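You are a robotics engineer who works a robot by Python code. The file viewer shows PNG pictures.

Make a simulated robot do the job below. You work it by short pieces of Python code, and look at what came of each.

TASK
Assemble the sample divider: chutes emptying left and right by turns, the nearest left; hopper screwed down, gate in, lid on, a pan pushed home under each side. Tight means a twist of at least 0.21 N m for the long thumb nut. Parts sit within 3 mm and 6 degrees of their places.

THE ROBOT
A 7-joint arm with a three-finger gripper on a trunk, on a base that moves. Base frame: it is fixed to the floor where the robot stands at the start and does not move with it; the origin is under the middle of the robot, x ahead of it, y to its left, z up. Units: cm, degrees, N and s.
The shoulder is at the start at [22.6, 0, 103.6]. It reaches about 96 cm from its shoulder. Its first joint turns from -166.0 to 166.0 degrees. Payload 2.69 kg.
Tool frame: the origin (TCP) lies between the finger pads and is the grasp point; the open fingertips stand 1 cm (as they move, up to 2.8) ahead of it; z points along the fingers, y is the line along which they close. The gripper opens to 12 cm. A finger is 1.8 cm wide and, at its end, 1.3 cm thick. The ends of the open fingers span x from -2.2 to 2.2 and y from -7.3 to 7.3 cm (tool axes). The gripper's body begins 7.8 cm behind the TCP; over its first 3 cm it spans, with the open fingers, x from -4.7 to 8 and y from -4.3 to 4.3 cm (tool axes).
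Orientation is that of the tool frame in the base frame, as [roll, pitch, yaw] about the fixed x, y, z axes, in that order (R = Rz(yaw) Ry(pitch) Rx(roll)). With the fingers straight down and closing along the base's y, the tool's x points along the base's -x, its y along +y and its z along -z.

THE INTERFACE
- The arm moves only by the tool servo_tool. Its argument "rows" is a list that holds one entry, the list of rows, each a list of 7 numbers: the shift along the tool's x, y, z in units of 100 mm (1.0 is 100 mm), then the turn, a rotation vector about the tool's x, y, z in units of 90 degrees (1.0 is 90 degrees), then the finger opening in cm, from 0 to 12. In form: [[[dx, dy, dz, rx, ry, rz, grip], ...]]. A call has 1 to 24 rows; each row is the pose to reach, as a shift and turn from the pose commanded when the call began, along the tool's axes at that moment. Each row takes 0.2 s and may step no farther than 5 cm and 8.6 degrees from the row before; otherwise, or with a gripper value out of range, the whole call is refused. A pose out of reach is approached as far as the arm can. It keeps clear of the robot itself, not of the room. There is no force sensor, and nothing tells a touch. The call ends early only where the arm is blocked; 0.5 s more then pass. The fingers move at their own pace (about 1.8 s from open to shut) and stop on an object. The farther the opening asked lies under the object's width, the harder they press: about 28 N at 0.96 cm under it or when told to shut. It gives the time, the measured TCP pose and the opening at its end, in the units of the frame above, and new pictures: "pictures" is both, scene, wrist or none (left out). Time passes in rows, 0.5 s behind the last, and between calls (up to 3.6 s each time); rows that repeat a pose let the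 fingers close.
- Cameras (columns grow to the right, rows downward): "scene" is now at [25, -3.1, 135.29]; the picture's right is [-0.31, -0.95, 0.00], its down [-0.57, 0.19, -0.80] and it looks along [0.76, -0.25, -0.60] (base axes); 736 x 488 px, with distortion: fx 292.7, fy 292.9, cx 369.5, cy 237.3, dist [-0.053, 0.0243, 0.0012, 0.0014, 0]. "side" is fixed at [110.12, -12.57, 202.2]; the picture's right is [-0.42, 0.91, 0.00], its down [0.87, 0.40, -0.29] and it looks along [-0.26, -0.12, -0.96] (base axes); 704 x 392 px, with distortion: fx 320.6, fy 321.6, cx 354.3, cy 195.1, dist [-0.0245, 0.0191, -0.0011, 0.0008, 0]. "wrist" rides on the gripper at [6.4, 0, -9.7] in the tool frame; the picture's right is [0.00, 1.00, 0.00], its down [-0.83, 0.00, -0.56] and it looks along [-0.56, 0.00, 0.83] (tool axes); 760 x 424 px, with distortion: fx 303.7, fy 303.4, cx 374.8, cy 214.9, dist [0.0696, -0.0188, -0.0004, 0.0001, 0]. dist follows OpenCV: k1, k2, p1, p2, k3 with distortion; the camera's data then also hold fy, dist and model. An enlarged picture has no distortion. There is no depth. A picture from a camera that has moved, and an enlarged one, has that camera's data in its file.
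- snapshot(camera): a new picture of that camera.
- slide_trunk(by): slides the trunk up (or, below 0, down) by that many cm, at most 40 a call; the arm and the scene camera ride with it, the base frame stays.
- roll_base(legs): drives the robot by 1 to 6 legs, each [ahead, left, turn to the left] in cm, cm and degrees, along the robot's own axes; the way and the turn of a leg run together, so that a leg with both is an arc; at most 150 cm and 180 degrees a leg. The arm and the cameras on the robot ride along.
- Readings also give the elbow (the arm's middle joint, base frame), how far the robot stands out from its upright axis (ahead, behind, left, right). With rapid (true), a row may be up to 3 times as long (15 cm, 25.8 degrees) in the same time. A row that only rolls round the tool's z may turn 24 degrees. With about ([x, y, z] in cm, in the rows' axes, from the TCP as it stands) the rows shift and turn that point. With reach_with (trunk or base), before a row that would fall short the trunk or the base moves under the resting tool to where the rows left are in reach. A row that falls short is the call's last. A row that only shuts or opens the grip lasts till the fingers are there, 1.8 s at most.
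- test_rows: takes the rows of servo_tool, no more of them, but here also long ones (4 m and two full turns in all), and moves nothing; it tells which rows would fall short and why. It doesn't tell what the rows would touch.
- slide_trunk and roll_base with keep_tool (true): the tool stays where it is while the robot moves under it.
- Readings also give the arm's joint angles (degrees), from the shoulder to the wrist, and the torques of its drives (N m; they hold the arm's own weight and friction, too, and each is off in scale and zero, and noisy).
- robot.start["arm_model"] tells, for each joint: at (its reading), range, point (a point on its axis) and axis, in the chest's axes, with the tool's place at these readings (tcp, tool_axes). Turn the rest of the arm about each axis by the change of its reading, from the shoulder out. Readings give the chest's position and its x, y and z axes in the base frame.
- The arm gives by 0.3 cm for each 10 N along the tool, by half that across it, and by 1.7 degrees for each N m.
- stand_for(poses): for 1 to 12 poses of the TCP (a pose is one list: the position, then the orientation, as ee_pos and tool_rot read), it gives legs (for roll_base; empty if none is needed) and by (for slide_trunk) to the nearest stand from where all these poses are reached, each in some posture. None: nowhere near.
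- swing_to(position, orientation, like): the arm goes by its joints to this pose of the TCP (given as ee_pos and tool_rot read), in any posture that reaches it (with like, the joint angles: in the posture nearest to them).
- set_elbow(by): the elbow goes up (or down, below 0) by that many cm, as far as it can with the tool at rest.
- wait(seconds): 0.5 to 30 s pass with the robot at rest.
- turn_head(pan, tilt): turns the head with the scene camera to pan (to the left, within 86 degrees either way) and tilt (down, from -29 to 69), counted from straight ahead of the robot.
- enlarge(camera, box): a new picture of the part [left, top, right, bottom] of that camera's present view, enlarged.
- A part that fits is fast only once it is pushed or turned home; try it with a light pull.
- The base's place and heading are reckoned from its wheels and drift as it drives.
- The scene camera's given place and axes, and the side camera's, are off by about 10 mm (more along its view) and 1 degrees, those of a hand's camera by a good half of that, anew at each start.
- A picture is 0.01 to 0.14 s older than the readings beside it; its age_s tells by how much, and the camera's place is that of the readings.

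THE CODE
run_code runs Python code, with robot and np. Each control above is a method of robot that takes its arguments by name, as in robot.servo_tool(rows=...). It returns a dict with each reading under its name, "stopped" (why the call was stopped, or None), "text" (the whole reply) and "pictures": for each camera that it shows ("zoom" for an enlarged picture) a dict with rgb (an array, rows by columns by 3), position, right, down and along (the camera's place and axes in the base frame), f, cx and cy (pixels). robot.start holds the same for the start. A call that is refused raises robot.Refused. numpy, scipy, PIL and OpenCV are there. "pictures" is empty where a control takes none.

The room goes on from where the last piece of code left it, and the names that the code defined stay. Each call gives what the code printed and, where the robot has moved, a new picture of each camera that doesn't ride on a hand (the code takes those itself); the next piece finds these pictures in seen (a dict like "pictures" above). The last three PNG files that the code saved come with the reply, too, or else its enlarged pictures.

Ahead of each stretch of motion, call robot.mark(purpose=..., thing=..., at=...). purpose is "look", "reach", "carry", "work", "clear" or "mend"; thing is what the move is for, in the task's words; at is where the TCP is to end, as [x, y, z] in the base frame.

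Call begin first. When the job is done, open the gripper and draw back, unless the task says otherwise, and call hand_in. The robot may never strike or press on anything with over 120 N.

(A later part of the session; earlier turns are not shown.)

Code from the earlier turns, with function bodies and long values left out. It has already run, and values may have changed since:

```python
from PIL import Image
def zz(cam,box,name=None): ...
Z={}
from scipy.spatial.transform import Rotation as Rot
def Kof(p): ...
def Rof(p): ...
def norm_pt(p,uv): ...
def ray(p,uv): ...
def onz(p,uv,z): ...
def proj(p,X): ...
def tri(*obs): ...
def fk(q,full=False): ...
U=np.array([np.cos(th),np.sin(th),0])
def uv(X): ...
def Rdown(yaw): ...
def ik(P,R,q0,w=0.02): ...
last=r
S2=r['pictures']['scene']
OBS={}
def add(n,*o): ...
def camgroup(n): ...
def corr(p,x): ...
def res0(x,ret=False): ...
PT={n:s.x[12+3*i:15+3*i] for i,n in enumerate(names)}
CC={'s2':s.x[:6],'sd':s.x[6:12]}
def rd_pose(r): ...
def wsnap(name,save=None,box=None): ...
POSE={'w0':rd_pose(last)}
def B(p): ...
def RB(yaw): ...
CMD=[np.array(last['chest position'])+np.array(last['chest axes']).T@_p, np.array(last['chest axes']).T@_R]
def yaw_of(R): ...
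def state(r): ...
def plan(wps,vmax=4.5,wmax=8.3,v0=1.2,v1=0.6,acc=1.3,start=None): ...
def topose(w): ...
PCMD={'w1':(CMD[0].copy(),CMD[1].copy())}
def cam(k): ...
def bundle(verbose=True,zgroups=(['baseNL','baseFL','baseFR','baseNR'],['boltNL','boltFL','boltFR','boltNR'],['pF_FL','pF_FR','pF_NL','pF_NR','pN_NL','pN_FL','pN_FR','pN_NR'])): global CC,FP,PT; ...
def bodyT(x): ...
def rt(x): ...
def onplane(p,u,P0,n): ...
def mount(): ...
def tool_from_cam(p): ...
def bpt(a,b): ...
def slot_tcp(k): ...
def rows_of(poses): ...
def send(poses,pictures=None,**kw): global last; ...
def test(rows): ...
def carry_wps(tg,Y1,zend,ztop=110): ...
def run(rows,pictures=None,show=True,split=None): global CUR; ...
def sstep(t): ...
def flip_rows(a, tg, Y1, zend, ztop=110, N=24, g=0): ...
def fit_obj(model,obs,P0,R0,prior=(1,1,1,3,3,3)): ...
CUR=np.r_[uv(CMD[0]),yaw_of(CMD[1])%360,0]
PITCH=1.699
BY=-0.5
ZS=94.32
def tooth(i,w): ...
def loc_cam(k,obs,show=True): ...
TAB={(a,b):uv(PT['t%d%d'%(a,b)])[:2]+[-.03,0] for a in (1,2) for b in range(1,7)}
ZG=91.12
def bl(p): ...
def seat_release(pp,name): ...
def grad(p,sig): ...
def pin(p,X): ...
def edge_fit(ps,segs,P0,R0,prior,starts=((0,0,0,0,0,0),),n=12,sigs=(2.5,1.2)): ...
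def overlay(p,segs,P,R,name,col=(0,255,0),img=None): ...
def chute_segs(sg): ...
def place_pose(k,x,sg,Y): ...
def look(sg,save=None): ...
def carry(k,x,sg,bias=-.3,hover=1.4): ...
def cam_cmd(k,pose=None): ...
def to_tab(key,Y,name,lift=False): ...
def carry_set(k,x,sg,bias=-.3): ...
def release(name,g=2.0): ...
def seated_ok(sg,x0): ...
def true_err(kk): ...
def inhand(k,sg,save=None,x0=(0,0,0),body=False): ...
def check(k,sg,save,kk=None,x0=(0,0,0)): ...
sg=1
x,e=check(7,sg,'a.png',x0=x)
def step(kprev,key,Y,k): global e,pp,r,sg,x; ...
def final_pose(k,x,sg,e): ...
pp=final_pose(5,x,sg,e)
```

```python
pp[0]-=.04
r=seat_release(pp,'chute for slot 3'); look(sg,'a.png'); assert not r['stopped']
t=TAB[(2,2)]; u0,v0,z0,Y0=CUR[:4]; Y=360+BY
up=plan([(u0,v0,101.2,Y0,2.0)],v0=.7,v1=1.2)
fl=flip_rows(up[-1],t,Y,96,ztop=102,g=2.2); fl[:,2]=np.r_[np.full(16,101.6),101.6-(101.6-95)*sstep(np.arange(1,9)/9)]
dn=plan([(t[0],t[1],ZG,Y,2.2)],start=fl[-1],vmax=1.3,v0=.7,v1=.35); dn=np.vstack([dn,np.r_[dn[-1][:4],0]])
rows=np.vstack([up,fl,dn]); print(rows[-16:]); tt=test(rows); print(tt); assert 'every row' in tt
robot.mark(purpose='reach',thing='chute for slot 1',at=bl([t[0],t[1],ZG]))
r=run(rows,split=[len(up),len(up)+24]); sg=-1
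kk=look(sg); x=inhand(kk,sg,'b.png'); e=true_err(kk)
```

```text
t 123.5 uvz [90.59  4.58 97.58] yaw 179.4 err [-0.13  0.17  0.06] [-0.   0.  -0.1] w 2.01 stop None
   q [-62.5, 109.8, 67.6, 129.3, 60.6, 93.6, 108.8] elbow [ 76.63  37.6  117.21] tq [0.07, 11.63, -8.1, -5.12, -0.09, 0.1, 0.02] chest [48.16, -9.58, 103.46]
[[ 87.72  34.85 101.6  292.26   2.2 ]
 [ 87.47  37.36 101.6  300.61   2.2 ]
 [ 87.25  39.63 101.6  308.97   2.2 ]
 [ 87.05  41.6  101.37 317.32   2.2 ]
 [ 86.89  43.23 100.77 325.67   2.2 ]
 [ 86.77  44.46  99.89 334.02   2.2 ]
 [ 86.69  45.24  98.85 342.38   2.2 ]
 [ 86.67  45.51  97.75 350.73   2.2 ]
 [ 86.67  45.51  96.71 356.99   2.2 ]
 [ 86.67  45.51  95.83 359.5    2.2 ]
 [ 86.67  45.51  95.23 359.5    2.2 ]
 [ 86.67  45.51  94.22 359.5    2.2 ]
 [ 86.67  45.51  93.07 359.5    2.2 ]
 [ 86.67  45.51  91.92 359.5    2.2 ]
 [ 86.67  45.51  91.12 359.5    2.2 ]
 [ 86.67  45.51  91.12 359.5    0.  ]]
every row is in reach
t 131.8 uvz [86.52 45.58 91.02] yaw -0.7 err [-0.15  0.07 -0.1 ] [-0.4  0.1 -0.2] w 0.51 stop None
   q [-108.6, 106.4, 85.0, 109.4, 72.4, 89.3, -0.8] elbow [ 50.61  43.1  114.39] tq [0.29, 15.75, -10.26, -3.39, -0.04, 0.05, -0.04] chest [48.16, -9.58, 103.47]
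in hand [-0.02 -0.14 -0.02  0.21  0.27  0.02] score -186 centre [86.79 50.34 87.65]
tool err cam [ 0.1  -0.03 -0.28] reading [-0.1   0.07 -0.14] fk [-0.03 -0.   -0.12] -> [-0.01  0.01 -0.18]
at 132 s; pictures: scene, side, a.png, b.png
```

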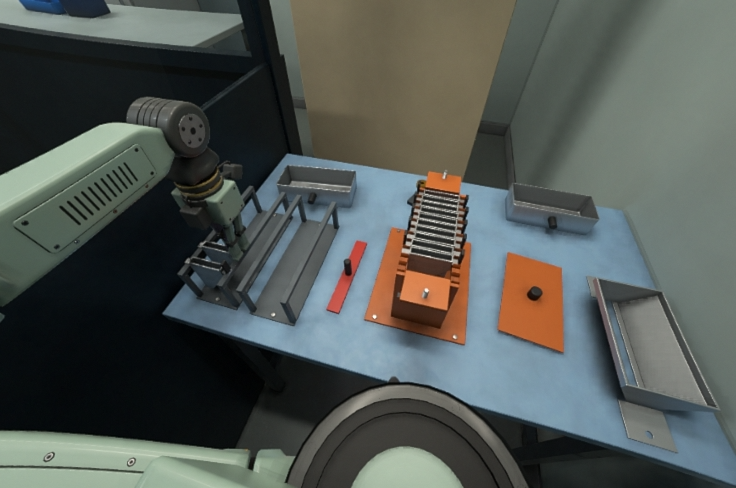

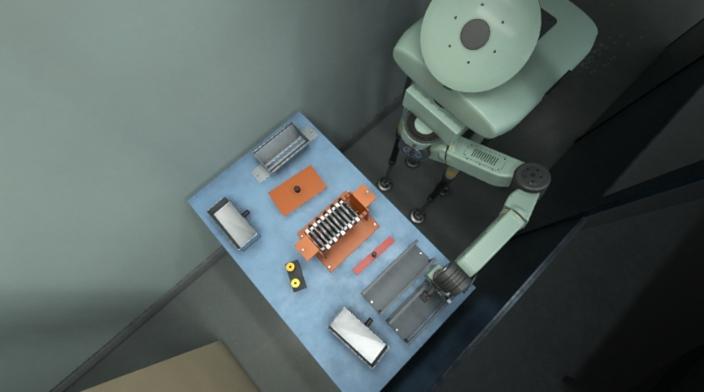

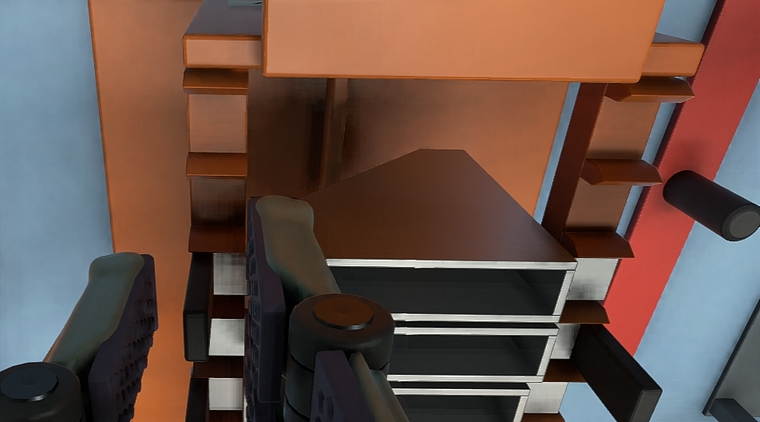

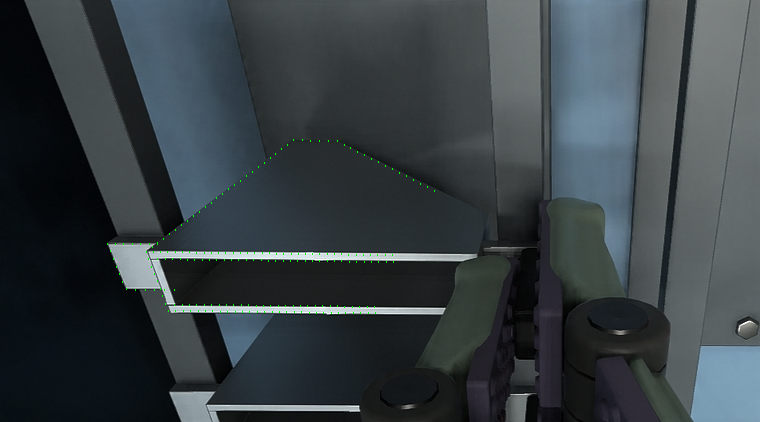

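```python
pp=carry(1,x,sg,bias=.35); x,e=check(1,sg,'a.png',x0=x); pp=final_pose(1,x,sg,e)
```

```text
20 every row is in reach
t 136.4 uvz [87.18  4.41 98.92] yaw -0.5 err [-0.19  0.05  0.  ] [-0.2  0.  -0. ] w 0.51 stop None
   q [-65.3, 110.8, 62.4, 133.2, 56.1, 94.0, -73.7] elbow [ 74.55  38.27 118.1 ] tq [0.05, 11.44, -8.05, -5.86, -0.1, 0.05, 0.04] chest [48.12, -9.52, 103.54]
in hand [ 0.02 -0.06 -0.01  0.12 -0.14  0.35] score -109 centre [87.46  9.29 95.61]
tool err cam [ 0.03  0.13 -0.13] reading [-0.14  0.05 -0.04] fk [0.   0.11 0.01] -> [-0.03  0.1  -0.05]
correction [-0.02  0.01] 0.0
at 136 s; pictures: scene, side, a.png
```

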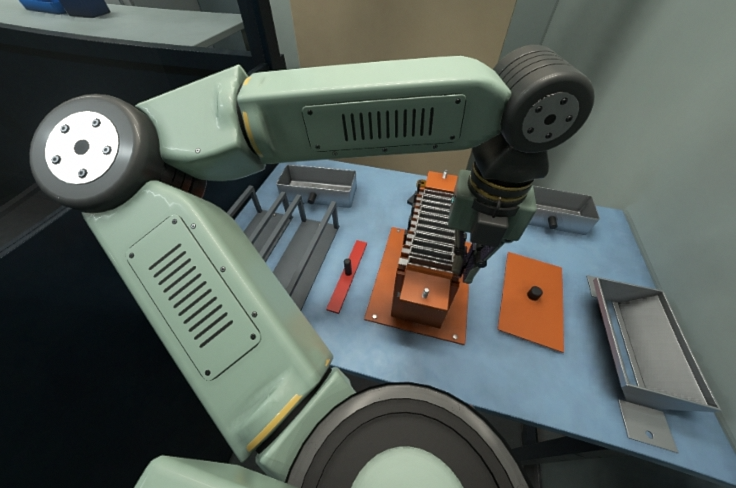

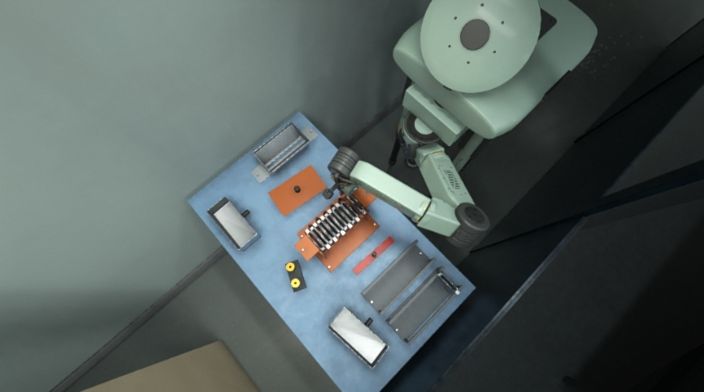

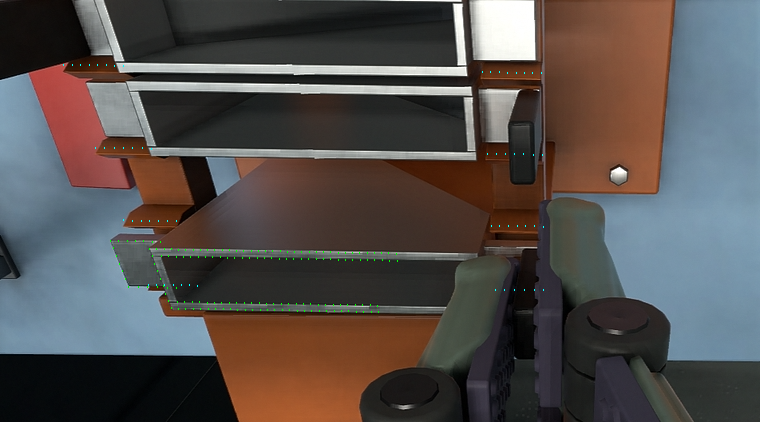

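```python
pp[0]-=.11
r=seat_release(pp,'chute for slot 1'); look(sg,'a.png'); assert not r['stopped']
TAB[(2,1)]=np.array([82.47,45.58])
r=to_tab((2,1),360+BY,'chute for slot 2'); sg=-1
kk=look(sg); x=inhand(kk,sg,'b.png'); e=true_err(kk); zz('scene',[385,215,490,300],'c.png');
```

```text
t 137.8 uvz [87.14  4.46 97.46] yaw -0.5 err [-0.11  0.08 -0.06] [-0.2  0.1  0. ] w 2.01 stop None
   q [-65.3, 110.3, 64.1, 134.6, 57.5, 92.6, -74.3] elbow [ 74.82  38.3  117.04] tq [0.05, 10.61, -7.42, -5.21, -0.05, -0.04, 0.01] chest [48.12, -9.52, 103.54]
17 every row is in reach
t 142.3 uvz [82.28 45.71 90.9 ] yaw -0.7 err [-0.19  0.13 -0.22] [ 0.   0.2 -0.2] w 0.55 stop None
   q [-114.5, 98.8, 79.0, 114.5, 77.4, 96.4, -0.9] elbow [ 46.92  43.39 109.61] tq [0.02, 15.4, -9.76, -2.76, -0.05, 0.0, -0.04] chest [48.07, -9.46, 103.57]
in hand [-0.07 -0.21 -0.02  0.17  0.23  0.32] score -170 centre [82.4  50.62 87.61]
tool err cam [-0.05  0.08 -0.35] reading [-0.14  0.13 -0.26] fk [-0.04  0.08 -0.25] -> [-0.07  0.1  -0.28]
at 142 s; pictures: scene, side, a.png, b.png, c.png
```

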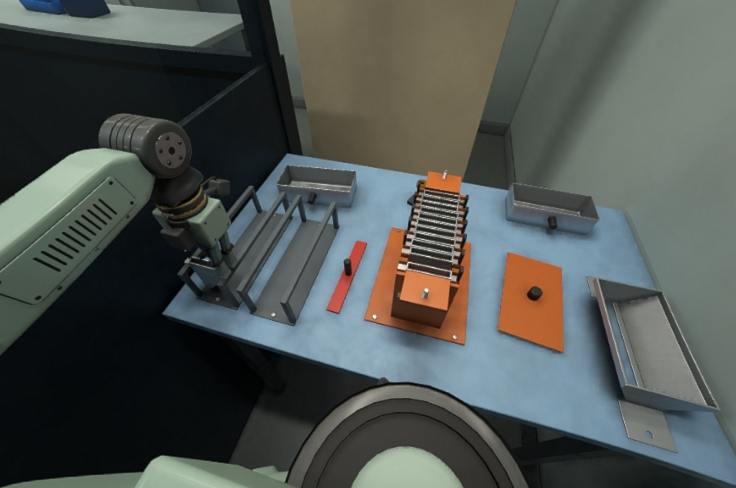

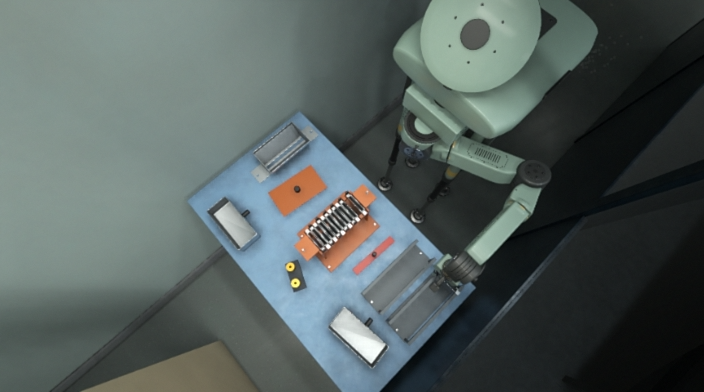

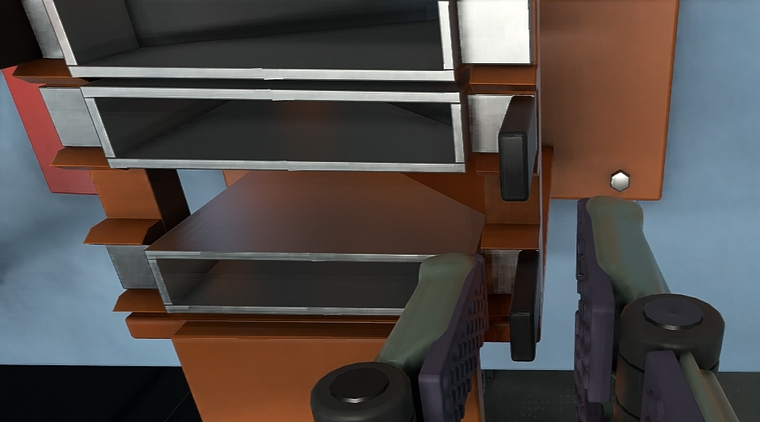

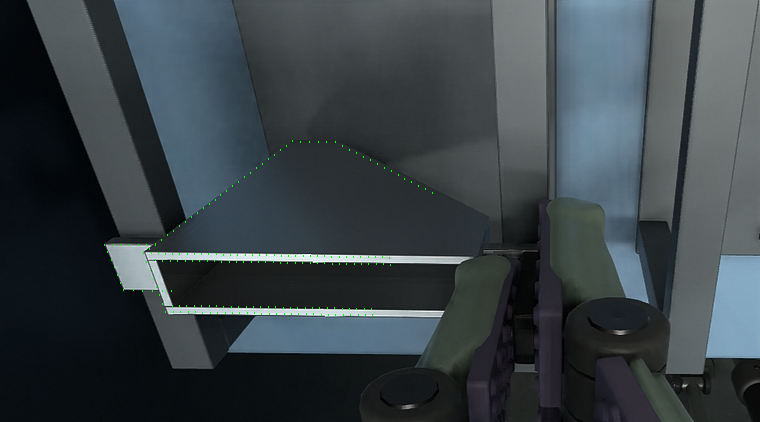

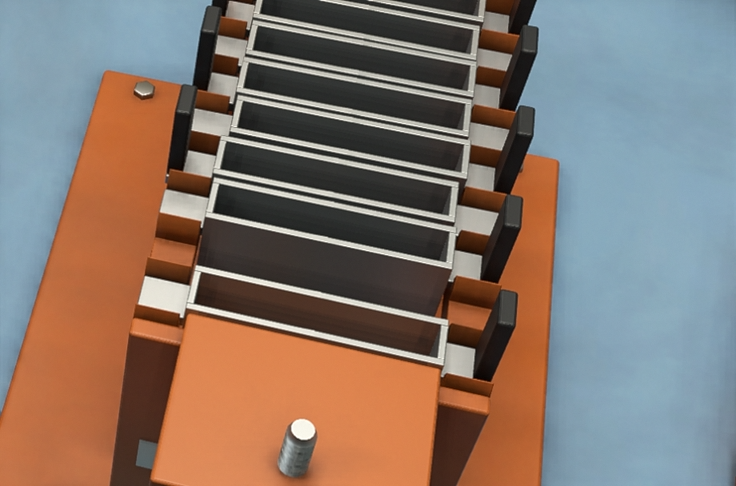

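```python
def inhand2(k,sg,z0,save=None,x0=(0,0,0),pz=.05):
    p=cam(k); P,R=tool_from_cam(p); segs=chute_segs(sg)
    Pc,Rc,x,sc_=edge_fit([p],[segs],P+R@[0,sg*4.75,z0],R,(.3,.2,pz,.5,.5,1.5),starts=[(x0[0]+d,x0[1]+e,0,0,0,0) for d in (-.2,-.1,0,.1,.2) for e in (-.1,.1)])
    print('in hand',x,'score %.0f'%sc_,'centre',uv(Pc))
    if save: overlay(p,segs,Pc,Rc,save)
    return x
x=inhand2(kk,sg,2.92)
Y1=180+BY; pp=place_pose(2,x,sg,Y1); pp[2]-=.25; print(pp)
lift=plan([(CUR[0],CUR[1],103.5,CUR[3],0)],v0=.7,v1=1.5); fl=flip_rows(lift[-1],pp[:2],Y1,107.2,ztop=109.8)
rows=np.vstack([lift,fl]); tt=test(rows); print(tt); assert 'every row' in tt
robot.mark(purpose='carry',thing='chute for slot 2',at=bl(pp))
r=run(rows,split=[len(lift)])
kk=look(sg); x=inhand2(kk,sg,2.92,'a.png',x0=x); e=true_err(kk); wsnap(camgroup(kk)+'_b','b.png',[190,20,420,160]); zz('scene',[385,200,490,300],'c.png');
```

```text
in hand [ 0.07  0.03 -0.04  0.53  0.11  0.49] score -192 centre [82.53 50.37 87.88]
[ 89.2   13.95  97.27 179.5 ]
every row is in reach
t 149.2 uvz [ 88.97  13.93 107.19] yaw 179.6 err [-0.23 -0.02 -0.01] [-0.2 -0.1  0.1] w 0.55 stop None
   q [-76.4, 109.5, 53.3, 121.7, 52.5, 107.4, 122.4] elbow [ 68.74  41.3  117.79] tq [0.67, 12.12, -7.9, -5.98, -0.1, 0.09, -0.05] chest [48.19, -9.54, 103.76]
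in hand [ 0.07  0.06 -0.03  0.35  0.08  0.58] score -172 centre [ 89.21   9.17 104.25]
tool err cam [ 0.1  -0.08 -0.07] reading [-0.18 -0.02 -0.05] fk [-0.06  0.02 -0.17] -> [-0.05 -0.02 -0.1 ]
at 149 s; pictures: scene, side, a.png, b.png, c.png
```

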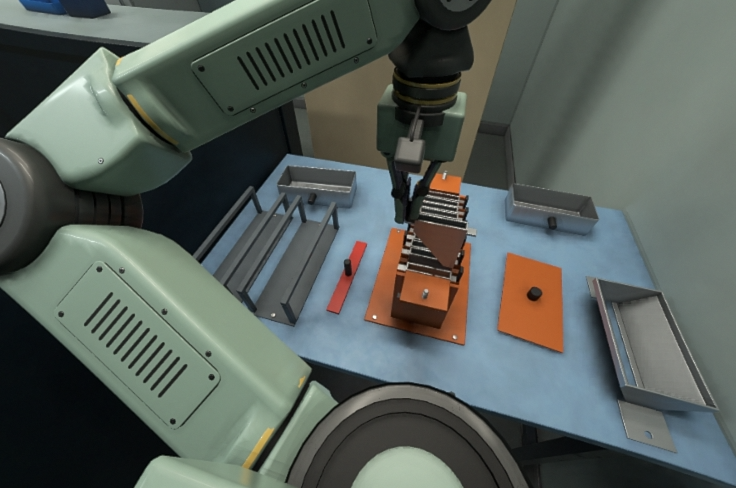

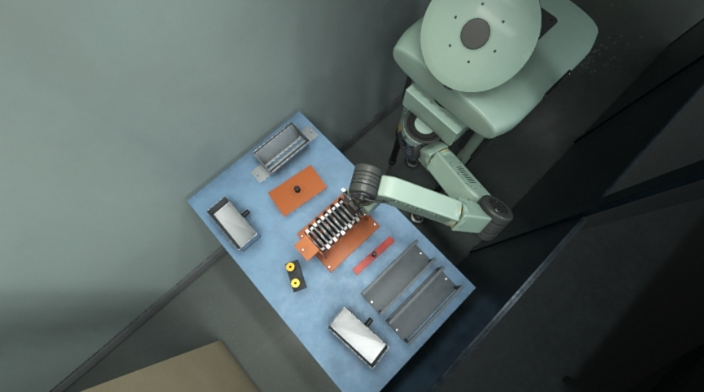

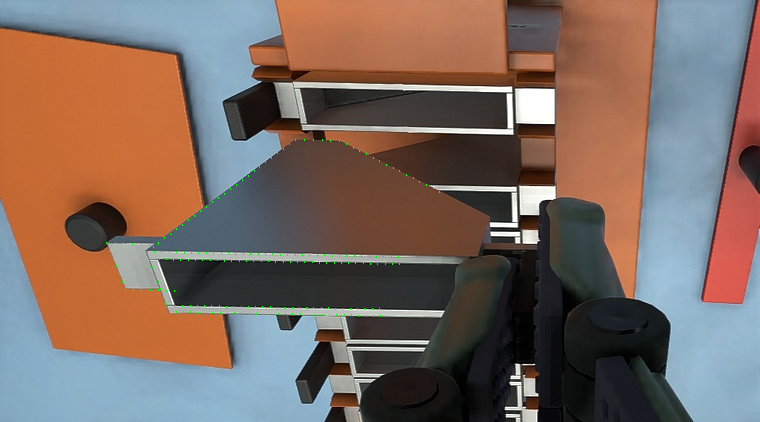

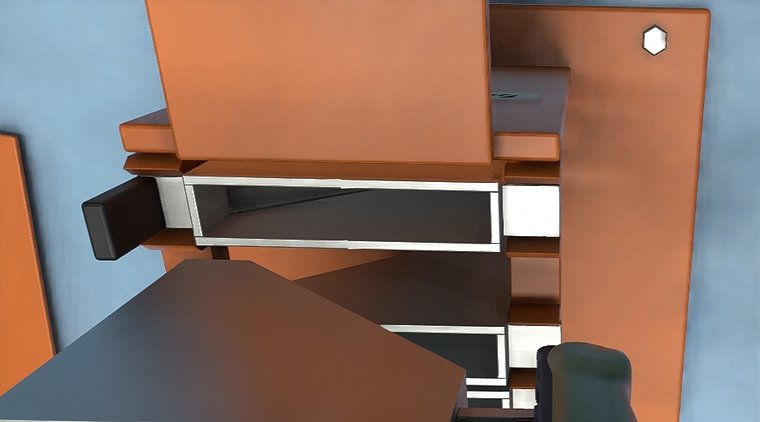

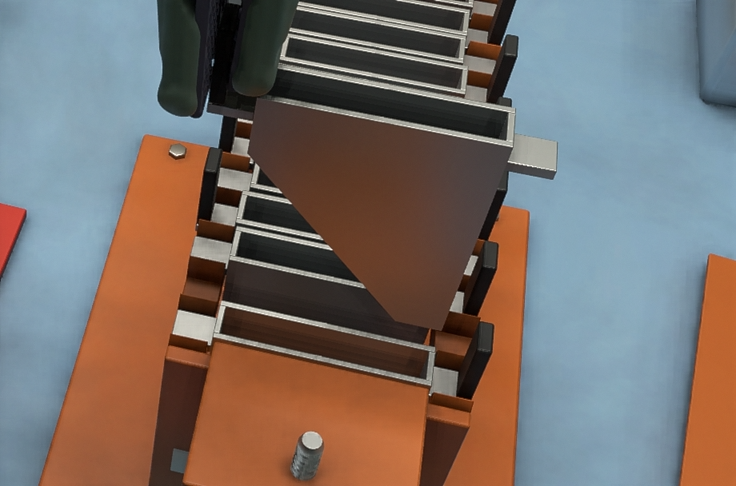

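```python
k2=camgroup(kk)+'_b'; p=cam(k2)
print('c1 far edge',uv(onz(p,(196,245),ZS)),uv(onz(p,(499,251),ZS)),'c1 near edge',uv(onz(p,(184,176),ZS)),uv(onz(p,(499,183),ZS)))
print('c3 near edge',uv(onz(p,(384,325),ZS)),uv(onz(p,(505,326),ZS)))
print('spout near edge',uv(onz(p,(184,259),95.15)),uv(onz(p,(246,260),95.15)))
print('slot',bpt(-4.5*PITCH,0),'bolt',uv(onz(p,(655,40),78.59)),uv(PT['boltNL']))
P,R=tool_from_cam(p); Pc=P+R@(np.array([0,-4.75,2.92])+x[:3]); Rc=R@Rot.from_rotvec(np.radians(x[3:])).as_matrix()
print('mouth',uv(Pc),'tab end',uv(Pc+Rc@[0,3.6,0]),'spout end',uv(Pc+Rc@[0,-3.6,0]),'bottom',uv(Pc+Rc@[0,-2.8,9.1]),yaw_of(Rc))
rr=wsnap('w_t',None,[330,35,390,70]); im=Image.fromarray(Z['w_t']['rgb']); im.rotate(180).crop((150,150,600,280)).resize((900,900)).save('a.png')
```

```text
c1 far edge [88.34  5.49 94.32] [88.4  12.69 94.32] c1 near edge [86.81  5.56 94.32] [86.88 12.76 94.32]
c3 near edge [90.22  9.75 94.32] [90.22 12.76 94.32]
spout near edge [88.45  5.48 95.15] [88.45  6.9  95.15]
slot [89.09  9.24] bolt [84.99 17.17 78.59] [84.83 17.29 78.59]
mouth [ 89.21   9.17 104.25] tab end [ 89.27  12.77 104.21] spout end [ 89.15   5.57 104.29] bottom [89.17  6.28 95.18] 179.05936311258102
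at 149 s; pictures: a.png
```

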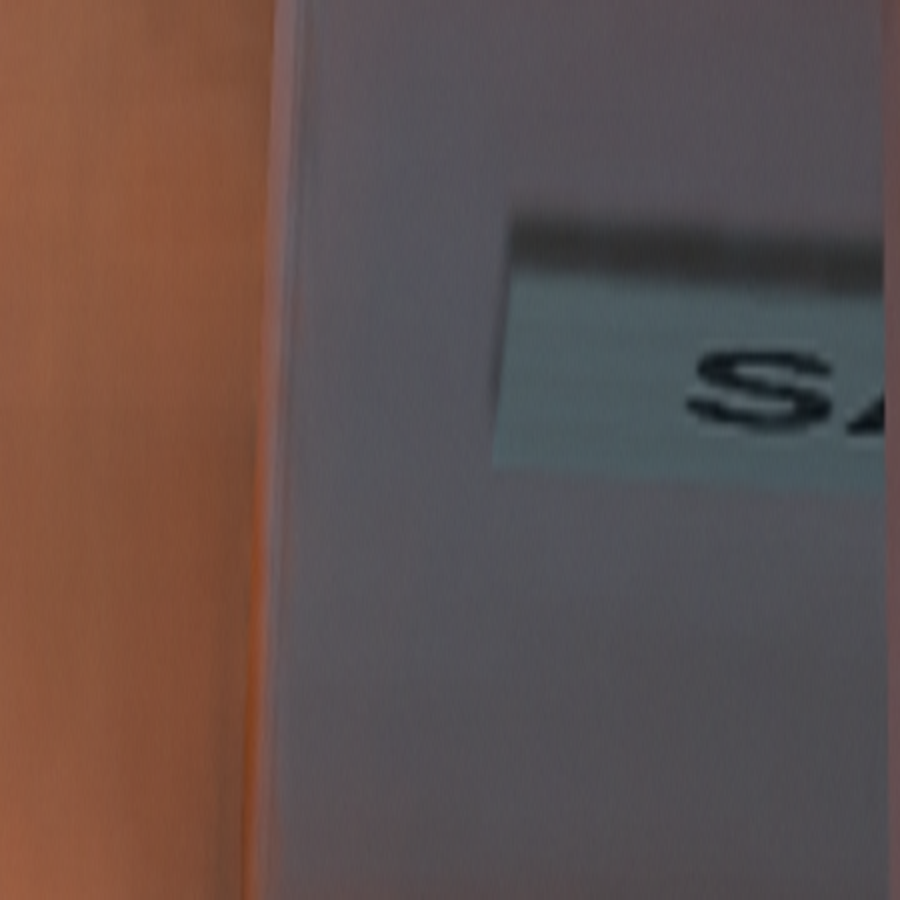

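```python
pp=np.array([CUR[0]+.06,CUR[1]-.04,97.3,CUR[3]+.25])
rows=plan([(pp[0],pp[1],106.8,pp[3],0,.1),(pp[0],pp[1],105.5,pp[3],0,0,.5),(pp[0],pp[1],pp[2]+1.4,pp[3],0,0,1.4)],v0=.3,v1=.4,acc=.6)
r=run(rows)
kk=look(sg,'a.png'); x2=inhand2(kk,sg,2.92,x0=x); e=true_err(kk)
```

```text
t 151.6 uvz [89.18 13.83 98.71] yaw 179.6 err [-0.08 -0.08  0.01] [-0.2  -0.1  -0.15] w 0.55 stop None
   q [-77.6, 103.3, 62.0, 130.9, 61.1, 101.0, 120.8] elbow [ 68.62  42.54 113.31] tq [0.06, 12.02, -8.14, -4.72, 0.0, -0.04, -0.05] chest [48.06, -9.54, 103.57]
in hand [ 0.07  0.05 -0.03  0.07 -0.1   0.43] score -166 centre [89.2   9.27 95.75]
tool err cam [ 0.04  0.07 -0.08] reading [-0.03 -0.08 -0.03] fk [-0.1   0.03 -0.09] -> [-0.04  0.01 -0.07]
at 152 s; pictures: scene, side, a.png
```

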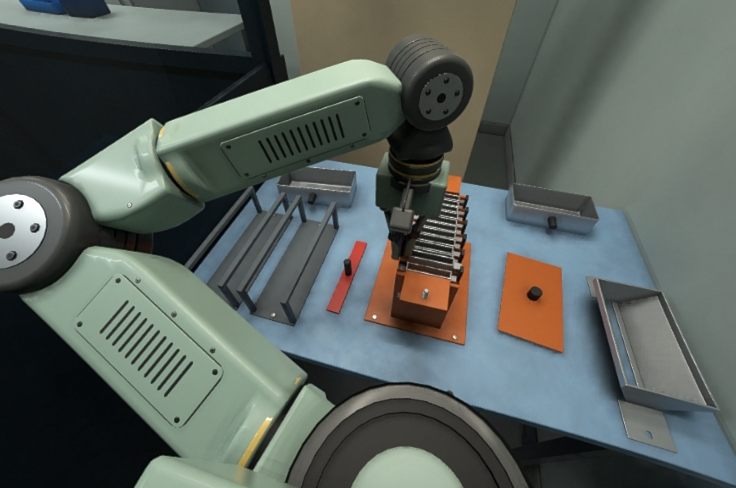

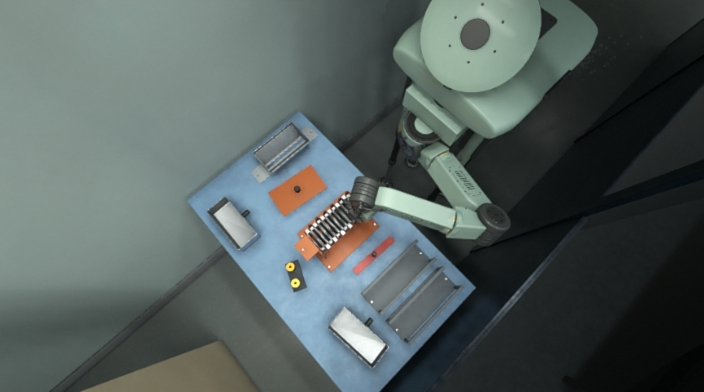

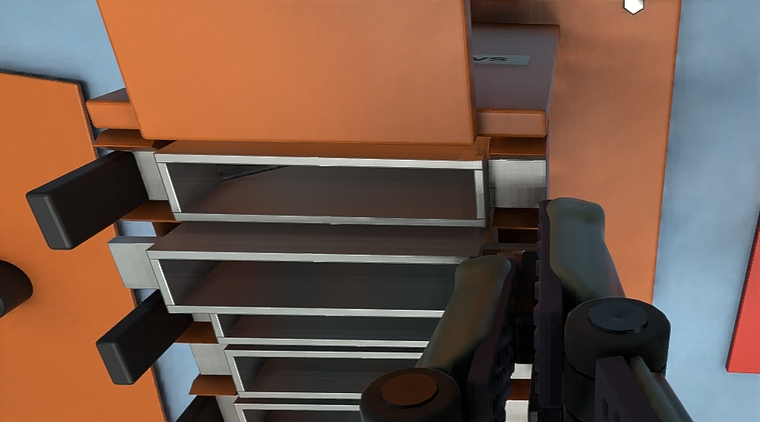

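```python
pp[0]-=.03
r=seat_release(pp,'chute for slot 2'); look(sg,'a.png')
Z['s2_hop2']=zz('scene',[570,265,736,460],'b.png'); Z['sd_hop2']=zz('side',[245,115,325,190],'c.png')
```

```text
t 153.1 uvz [89.16 13.96 97.48] yaw 179.6 err [-0.07  0.05  0.18] [-0.2  -0.2  -0.15] w 1.96 stop None
   q [-77.7, 102.3, 63.5, 132.0, 62.8, 100.1, 120.6] elbow [ 68.9   42.62 113.04] tq [0.35, 11.44, -7.08, -3.69, -0.13, -0.14, -0.04] chest [48.04, -9.54, 103.58]
at 153 s; pictures: scene, side, a.png, b.png, c.png
```

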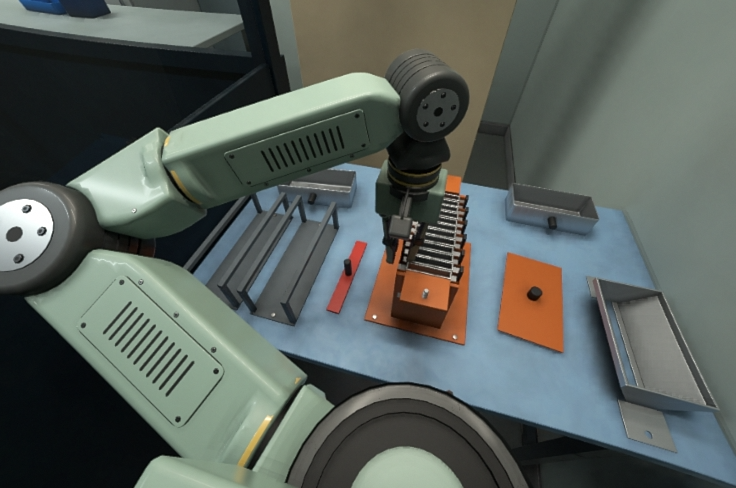

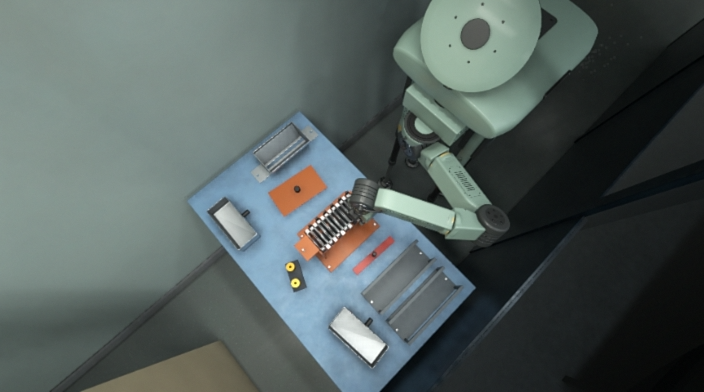

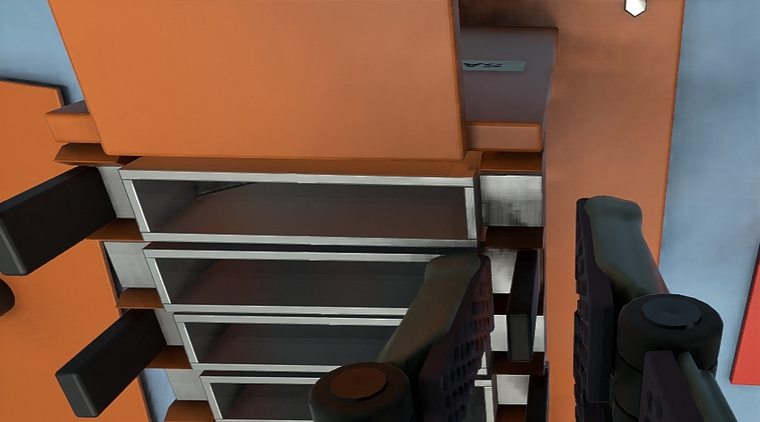

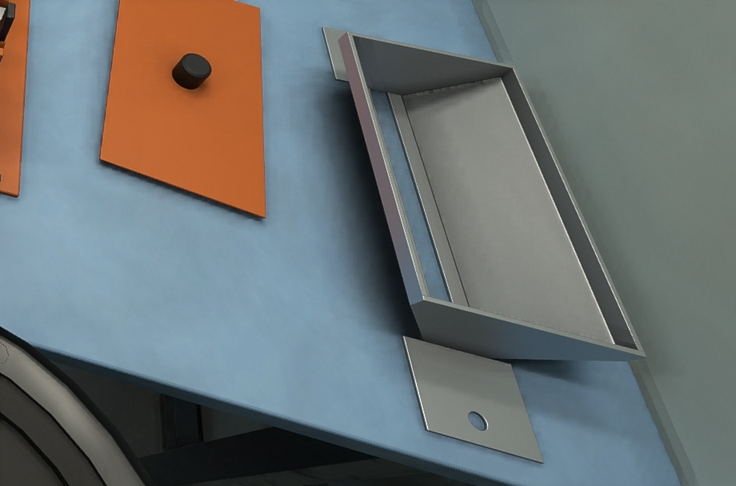

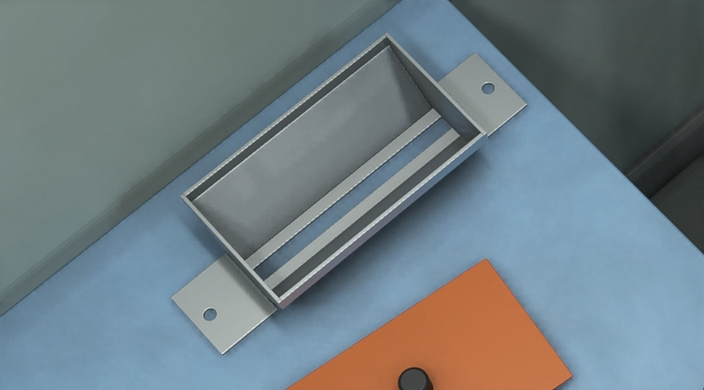

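```python
add('hopHoleN','s2_hop2',(478,421),'sd_hop2',(488,88))
add('hopNL','s2_hop2',(424,299)); add('hopNR','s2_hop2',(647,356)); add('hopFR','s2_hop2',(513,66),'s1_hop',(312,30))
OBS['hopFL']=[o for o in OBS['hopFL'] if o[0]=='w0_hop']; add('hopFL','s2_hop2',(348,32),'sd_hop2',(279,305),'s1_hop',(172,64))
add('hopNL','s1_hop',(350,320)); add('hopNR','s1_hop',(522,263)); add('hopHoleN','s1_hop',(452,419)); add('flNL','s1_hop',(421,460)); add('flNR','s1_hop',(516,426))
add('lidNR','s2_hop2',(266,216),'s1_hop',(190,312)); add('lidNL','s2_hop2',(99,158)); add('lidK','s2_hop2',(196,66))
add('lidFR','s2_hop2',(260,6),'w0_hop',(396,388)); add('hopSR','w0_hop',(138,151),'s2_hop2',(628,361),'s1_hop',(514,276)); add('hopSL','w0_hop',(349,155),'s2_hop2',(409,305),'s1_hop',(343,333))
add('flL2','w0_hop',(311,107),'s2_hop2',(403,336),'s1_hop',(359,366)); add('flR2','w0_hop',(207,105),'s2_hop2',(511,364),'s1_hop',(448,336))
add('studF','s1_body',(0,0)); OBS['studF'].pop()
CCold=dict(CC); bundle(False)
for n in PT:
    if n[:3] in('hop','lid','stu') or n[:2]=='fl': print(n,uv(PT[n]))
print('far hole',uv(onz(cam('sd_hop2'),(210,315),77.95)),'near',uv(onz(cam('sd_hop2'),(488,88),77.95)))
print('bottom of near wall',[uv(onplane(cam('w0_hop'),u,PT['hopNL'],U)) for u in [(224,107),(295,108),(138,151),(349,155),(148,171),(343,174)]])
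print('wall foot',[uv(onz(cam('w0_full'),u,0)) for u in [(313,5),(318,80),(300,5),(305,80)]],[uv(onz(cam('w1_full'),u,0)) for u in []])
print('table edge',[uv(onz(cam('s2_hop2'),u,77.7)) for u in [(474,2),(682,486)]])
p=zz('scene',[470,60,640,200],'a.png'); Z['s2_wall']=p
Z['sd_wall']=zz('side',[280,60,420,170],'b.png')
```

```text
w [ 0.79  0.01 -0.58  0.08  0.66 -0.53] +- [0.03 0.05 0.12 0.08 0.09 0.1 ]
s1 [-0.6   0.2  -0.47  0.77 -0.38 -0.59] +- [0.48 0.5  0.32 0.37 0.39 0.3 ]
s2 [-0.28 -0.15 -0.07  0.51 -0.44 -0.61] +- [0.12 0.14 0.16 0.1  0.11 0.1 ]
sd [-0.45  0.37  0.2  -0.31 -0.12  0.65] +- [0.39 0.36 0.27 0.17 0.19 0.13]
w0 [-0.02 -0.    0.01  0.05 -0.    0.  ] +- [0.06 0.06 0.06 0.08 0.07 0.07]
w1 [ 0.01  0.05 -0.07 -0.02 -0.02  0.06] +- [0.05 0.06 0.06 0.07 0.07 0.07]
w2 [-0.   -0.11 -0.   -0.   -0.01 -0.03] +- [0.05 0.07 0.04 0.07 0.07 0.07]
w3 [ 0.04  0.05  0.   -0.01  0.03 -0.02] +- [0.06 0.07 0.05 0.08 0.08 0.08]
w4 [ 0.05 -0.03  0.04 -0.01  0.04  0.01] +- [0.06 0.06 0.07 0.07 0.08 0.08]
rms px 0.632569126218253 fingers [ 0.   -0.    0.    0.14  0.01] [-1.4  0.8 -0.4  1.4 -3.8 -1.  -0.2 -0.9  0.  -0.2  0.6 -0.9  0.2 -0.2 -0.4  1.   1.3 -0.5 -0.4  1.2  1.5 -0.8]
studF [111.24   9.02  96.58]
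studN [82.22  9.3  96.65]
hopHoleN [ 76.48 -30.04  78.  ]
hopNL [ 80.72 -24.07  84.61]
hopNR [ 80.68 -36.08  84.53]
hopFR [101.13 -36.12  84.51]
hopFL [101.2  -24.3   84.57]
flNL [ 75.13 -26.66  78.07]
flNR [ 75.09 -33.32  77.93]
lidNR [ 86.69 -18.63  78.58]
lidNL [88.31 -6.65 78.51]
lidK [ 97.71 -14.05  80.63]
lidFR [107.31 -21.49  78.53]
hopSR [ 80.66 -36.15  83.18]
hopSL [ 80.78 -24.14  83.13]
flL2 [ 80.75 -26.87  77.94]
flR2 [ 80.65 -33.37  78.02]
far hole [105.5  -30.41  77.95] near [ 76.48 -30.14  77.95]
bottom of near wall [array([ 80.72, -32.3 ,  78.15]), array([ 80.72, -27.86,  78.18]), array([ 80.72, -36.19,  83.05]), array([ 80.72, -24.14,  83.23]), array([ 80.72, -35.08,  84.96]), array([ 80.72, -24.34,  85.06])]
wall foot [array([ 55.68, -39.78,   0.  ]), array([ 77.08, -40.31,   0.  ]), array([ 55.79, -43.85,   0.  ]), array([ 77.19, -44.93,   0.  ])] []
table edge [array([113.75, -41.82,  77.7 ]), array([ 76.  , -41.33,  77.7 ])]
at 153 s; pictures: a.png, b.png
```

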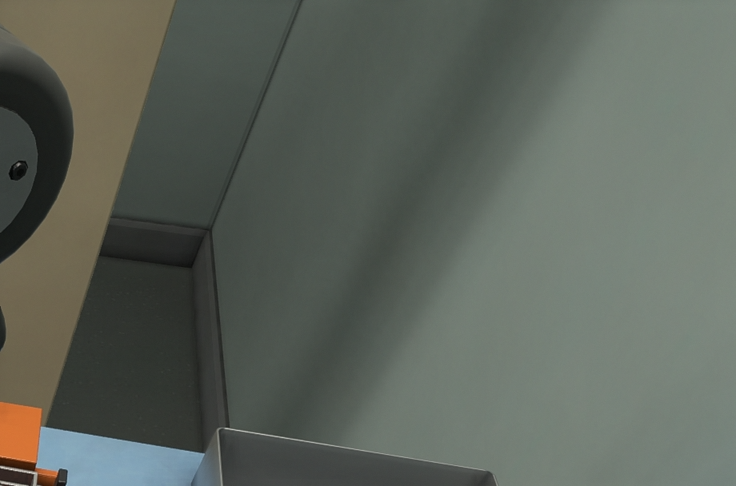

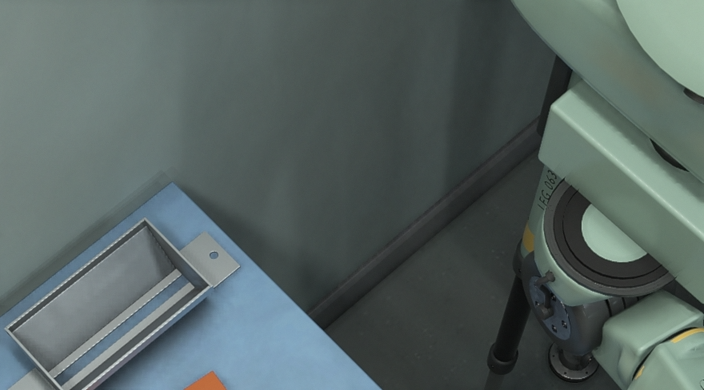

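```python
import os,glob
fs=sorted(glob.glob('*scene*.png')); print(fs[:12]); print(sorted(os.listdir('.'))[:60])
```

```text
[]
['.link', '.mark', '.new', '.shown', 'a.png', 'b.png', 'c.png', 'now.json', 'pics', 'printed.txt']
at 153 s; pictures: none, as the robot has not moved
```

```python
fs=sorted(os.listdir('pics')); print(len(fs),[f for f in fs if 'scene' in f][:14])
```

```text
370 ['000_scene.json', '000_scene.png', '001_scene.json', '001_scene.png', '017_scene.json', '017_scene.png', '018_scene.json', '018_scene.png', '021_scene.json', '021_scene.png', '022_scene.json', '022_scene.png', '039_scene.json', '039_scene.png']
at 153 s; pictures: none, as the robot has not moved
```

```python
print([f for f in fs if 'scene.png' in f][:14])
im=Image.open('pics/040_scene.png' if os.path.exists('pics/040_scene.png') else 'pics/039_scene.png'); im.crop((470,20,670,240)).resize((800,880),Image.LANCZOS).save('a.png')
Z['s2_full']=S2
P,R=PCMD['w1']
for u in [(628,112),(620,96),(610,132),(498,105)]:
    X=onplane(cam('s2_full'),u,P+R[:,1]*1.5,R[:,1]); print(u,R.T@(X-P))
```

```text
['000_scene.png', '001_scene.png', '017_scene.png', '018_scene.png', '021_scene.png', '022_scene.png', '039_scene.png', '042_scene.png', '055_scene.png', '065_scene.png', '070_scene.png', '073_scene.png', '080_scene.png', '085_scene.png']
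(628, 112) [  7.78   1.5  -12.31]
(620, 96) [  6.17   1.5  -13.75]
(610, 132) [  7.4   1.5 -10. ]
(498, 105) [ -5.     1.5  -11.37]
at 153 s; pictures: a.png
```

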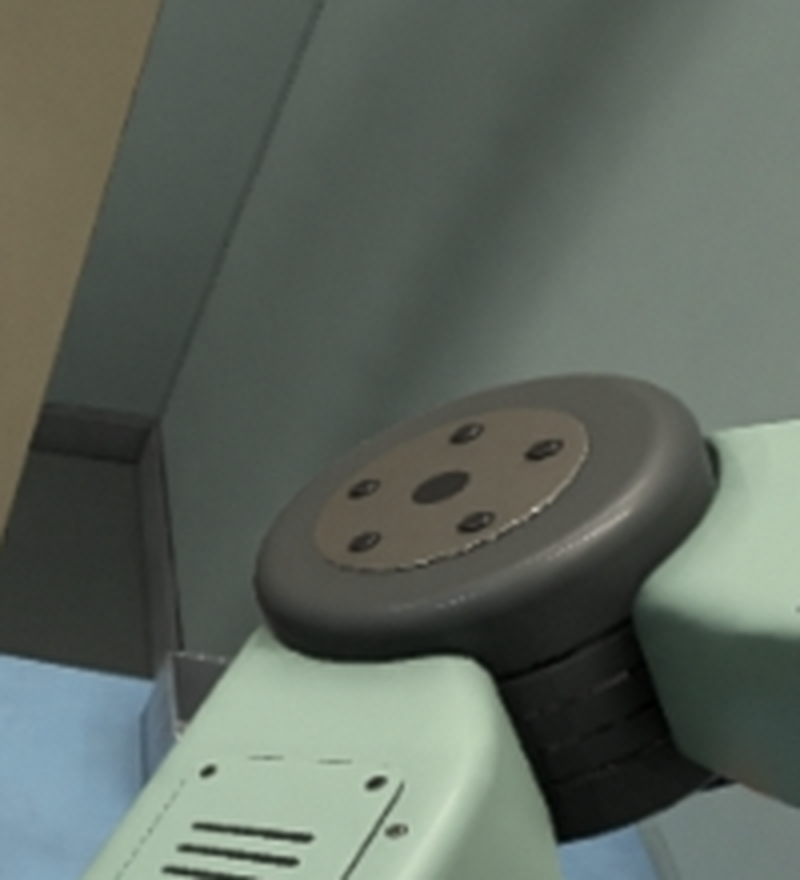

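```python
im=Image.open('pics/042_scene.png'); im.crop((470,20,670,240)).resize((800,880),Image.LANCZOS).save('a.png')
for X in ([0,0,0],[6.7,.8,-10.2],[8,1.5,-12],[9,-1.5,-12],[9,1.5,-12]): print(X,(proj(cam('s2_full'),P+R@np.array(X))[0]-[470,20])*4)
```

```text
[0, 0, 0] [151.12 653.91]
[6.7, 0.8, -10.2] [529.89 425.21]
[8, 1.5, -12] [633.27 380.6 ]
[9, -1.5, -12] [639.   334.65]
[9, 1.5, -12] [676.23 385.43]
at 153 s; pictures: a.png
```

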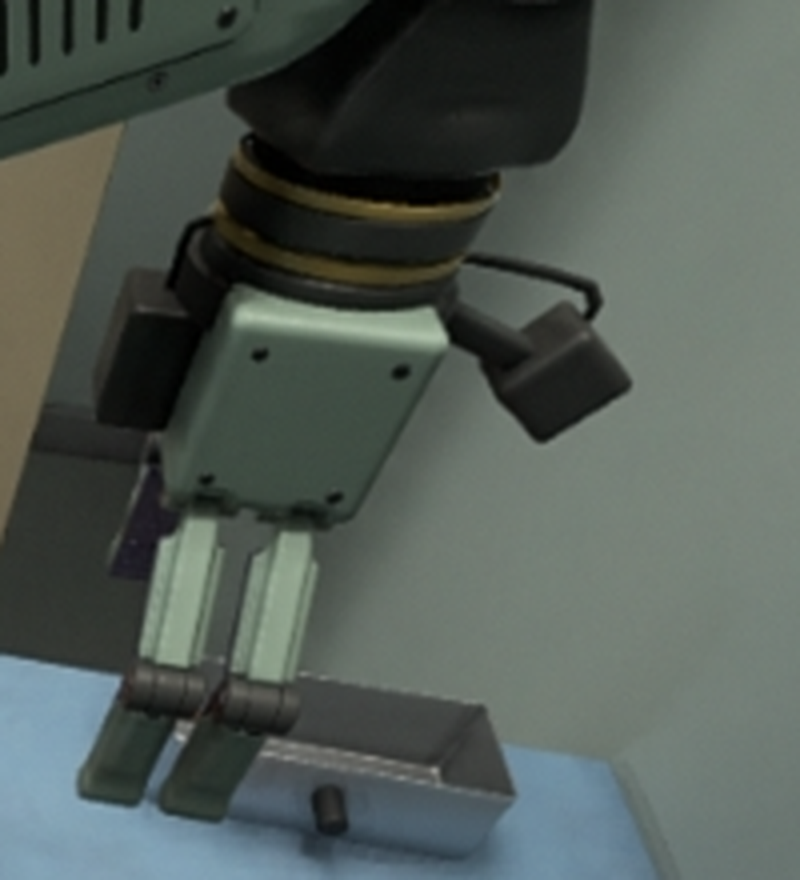

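```python
HY=-0.42; HG=np.array([80.85,-30.09,83.95])
rows=plan([(CUR[0],CUR[1],102,CUR[3],2.0,1.5),(86,-4,102,215,3,6),(HG[0],HG[1],95,270+HY,3,3.5),(HG[0],HG[1],89,270+HY,3)],v0=.7,v1=.5)
print(rows); tt=test(rows); print(tt); assert 'every row' in tt
robot.mark(purpose='reach',thing='hopper',at=bl(HG))
r=run(rows); POSE['w60']=rd_pose(r); PCMD['w60']=(CMD[0].copy(),CMD[1].copy())
wsnap('w60_full','a.png'); Z['s2_chutes']=zz('scene',[375,165,498,310],'b.png'); Z['sd_chutes']=zz('side',[290,183,385,272],'c.png')
```

```text
[[ 89.23  13.91  98.58 179.75   2.  ]
 [ 89.22  13.85 101.06 179.88   2.  ]
 [ 88.66  10.74 102.   185.98   2.18]
 [ 87.93   6.68 102.   193.98   2.4 ]
 [ 87.19   2.61 102.   201.98   2.63]
 [ 86.46  -1.42 101.88 209.98   2.83]
 [ 85.71  -5.38 101.41 217.99   2.95]
 [ 84.96  -9.25 100.59 225.99   3.  ]
 [ 84.21 -13.08  99.56 233.99   3.  ]
 [ 83.45 -16.9   98.54 241.99   3.  ]
 [ 82.7  -20.73  97.51 249.99   3.  ]
 [ 81.94 -24.55  96.49 257.99   3.  ]
 [ 81.19 -28.35  95.24 265.93   3.  ]
 [ 80.85 -30.08  92.38 269.55   3.  ]
 [ 80.85 -30.09  90.09 269.58   3.  ]
 [ 80.85 -30.09  89.   269.58   3.  ]]
every row is in reach
t 157.4 uvz [ 80.76 -30.13  89.19] yaw -90.5 err [-0.09 -0.04  0.19] [-0.5   0.1  -0.08] w 2.95 stop None
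   q [2.7, 106.1, 87.0, 111.4, 74.0, 86.5, -23.6] elbow [ 92.31   4.22 113.73] tq [0.45, 15.32, -10.18, -3.36, -0.09, 0.08, 0.04] chest [48.16, -9.64, 103.59]
at 157 s; pictures: scene, side, a.png, b.png, c.png
```

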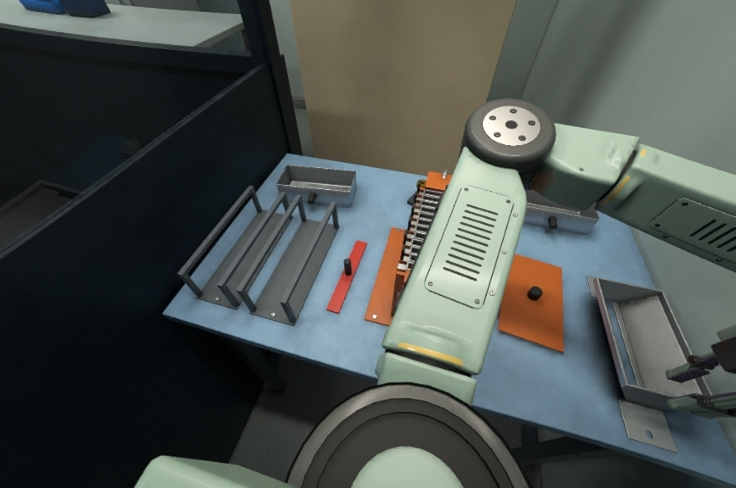

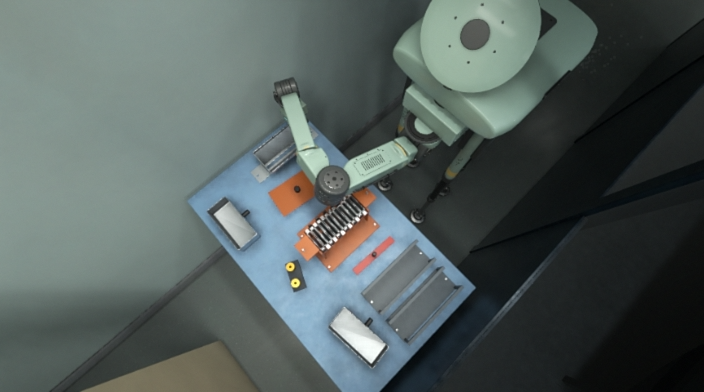

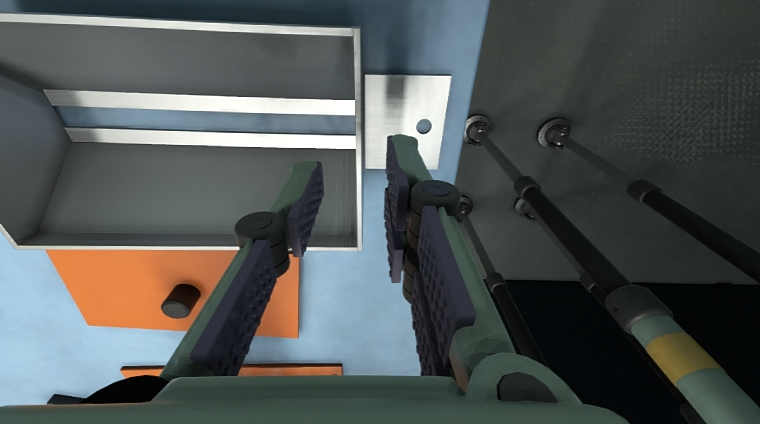

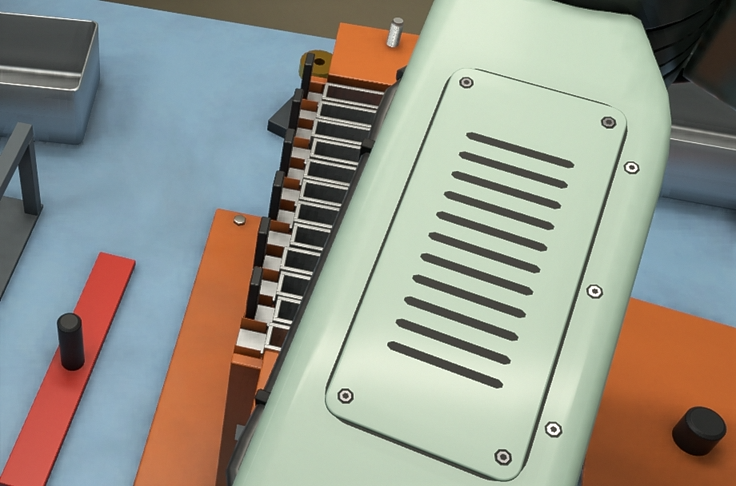

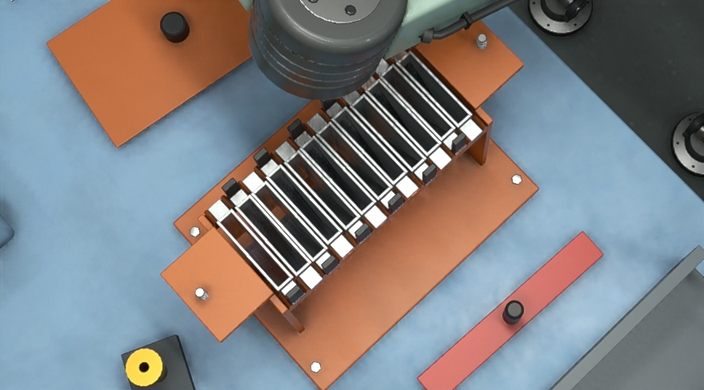

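```python
wsnap('w60_a','a.png',[300,15,480,265]); wsnap('w60_b','b.png',[0,60,200,270]); wsnap('w60_c','c.png',[345,65,465,180]);
```

```text
at 157 s; pictures: a.png, b.png, c.png
```

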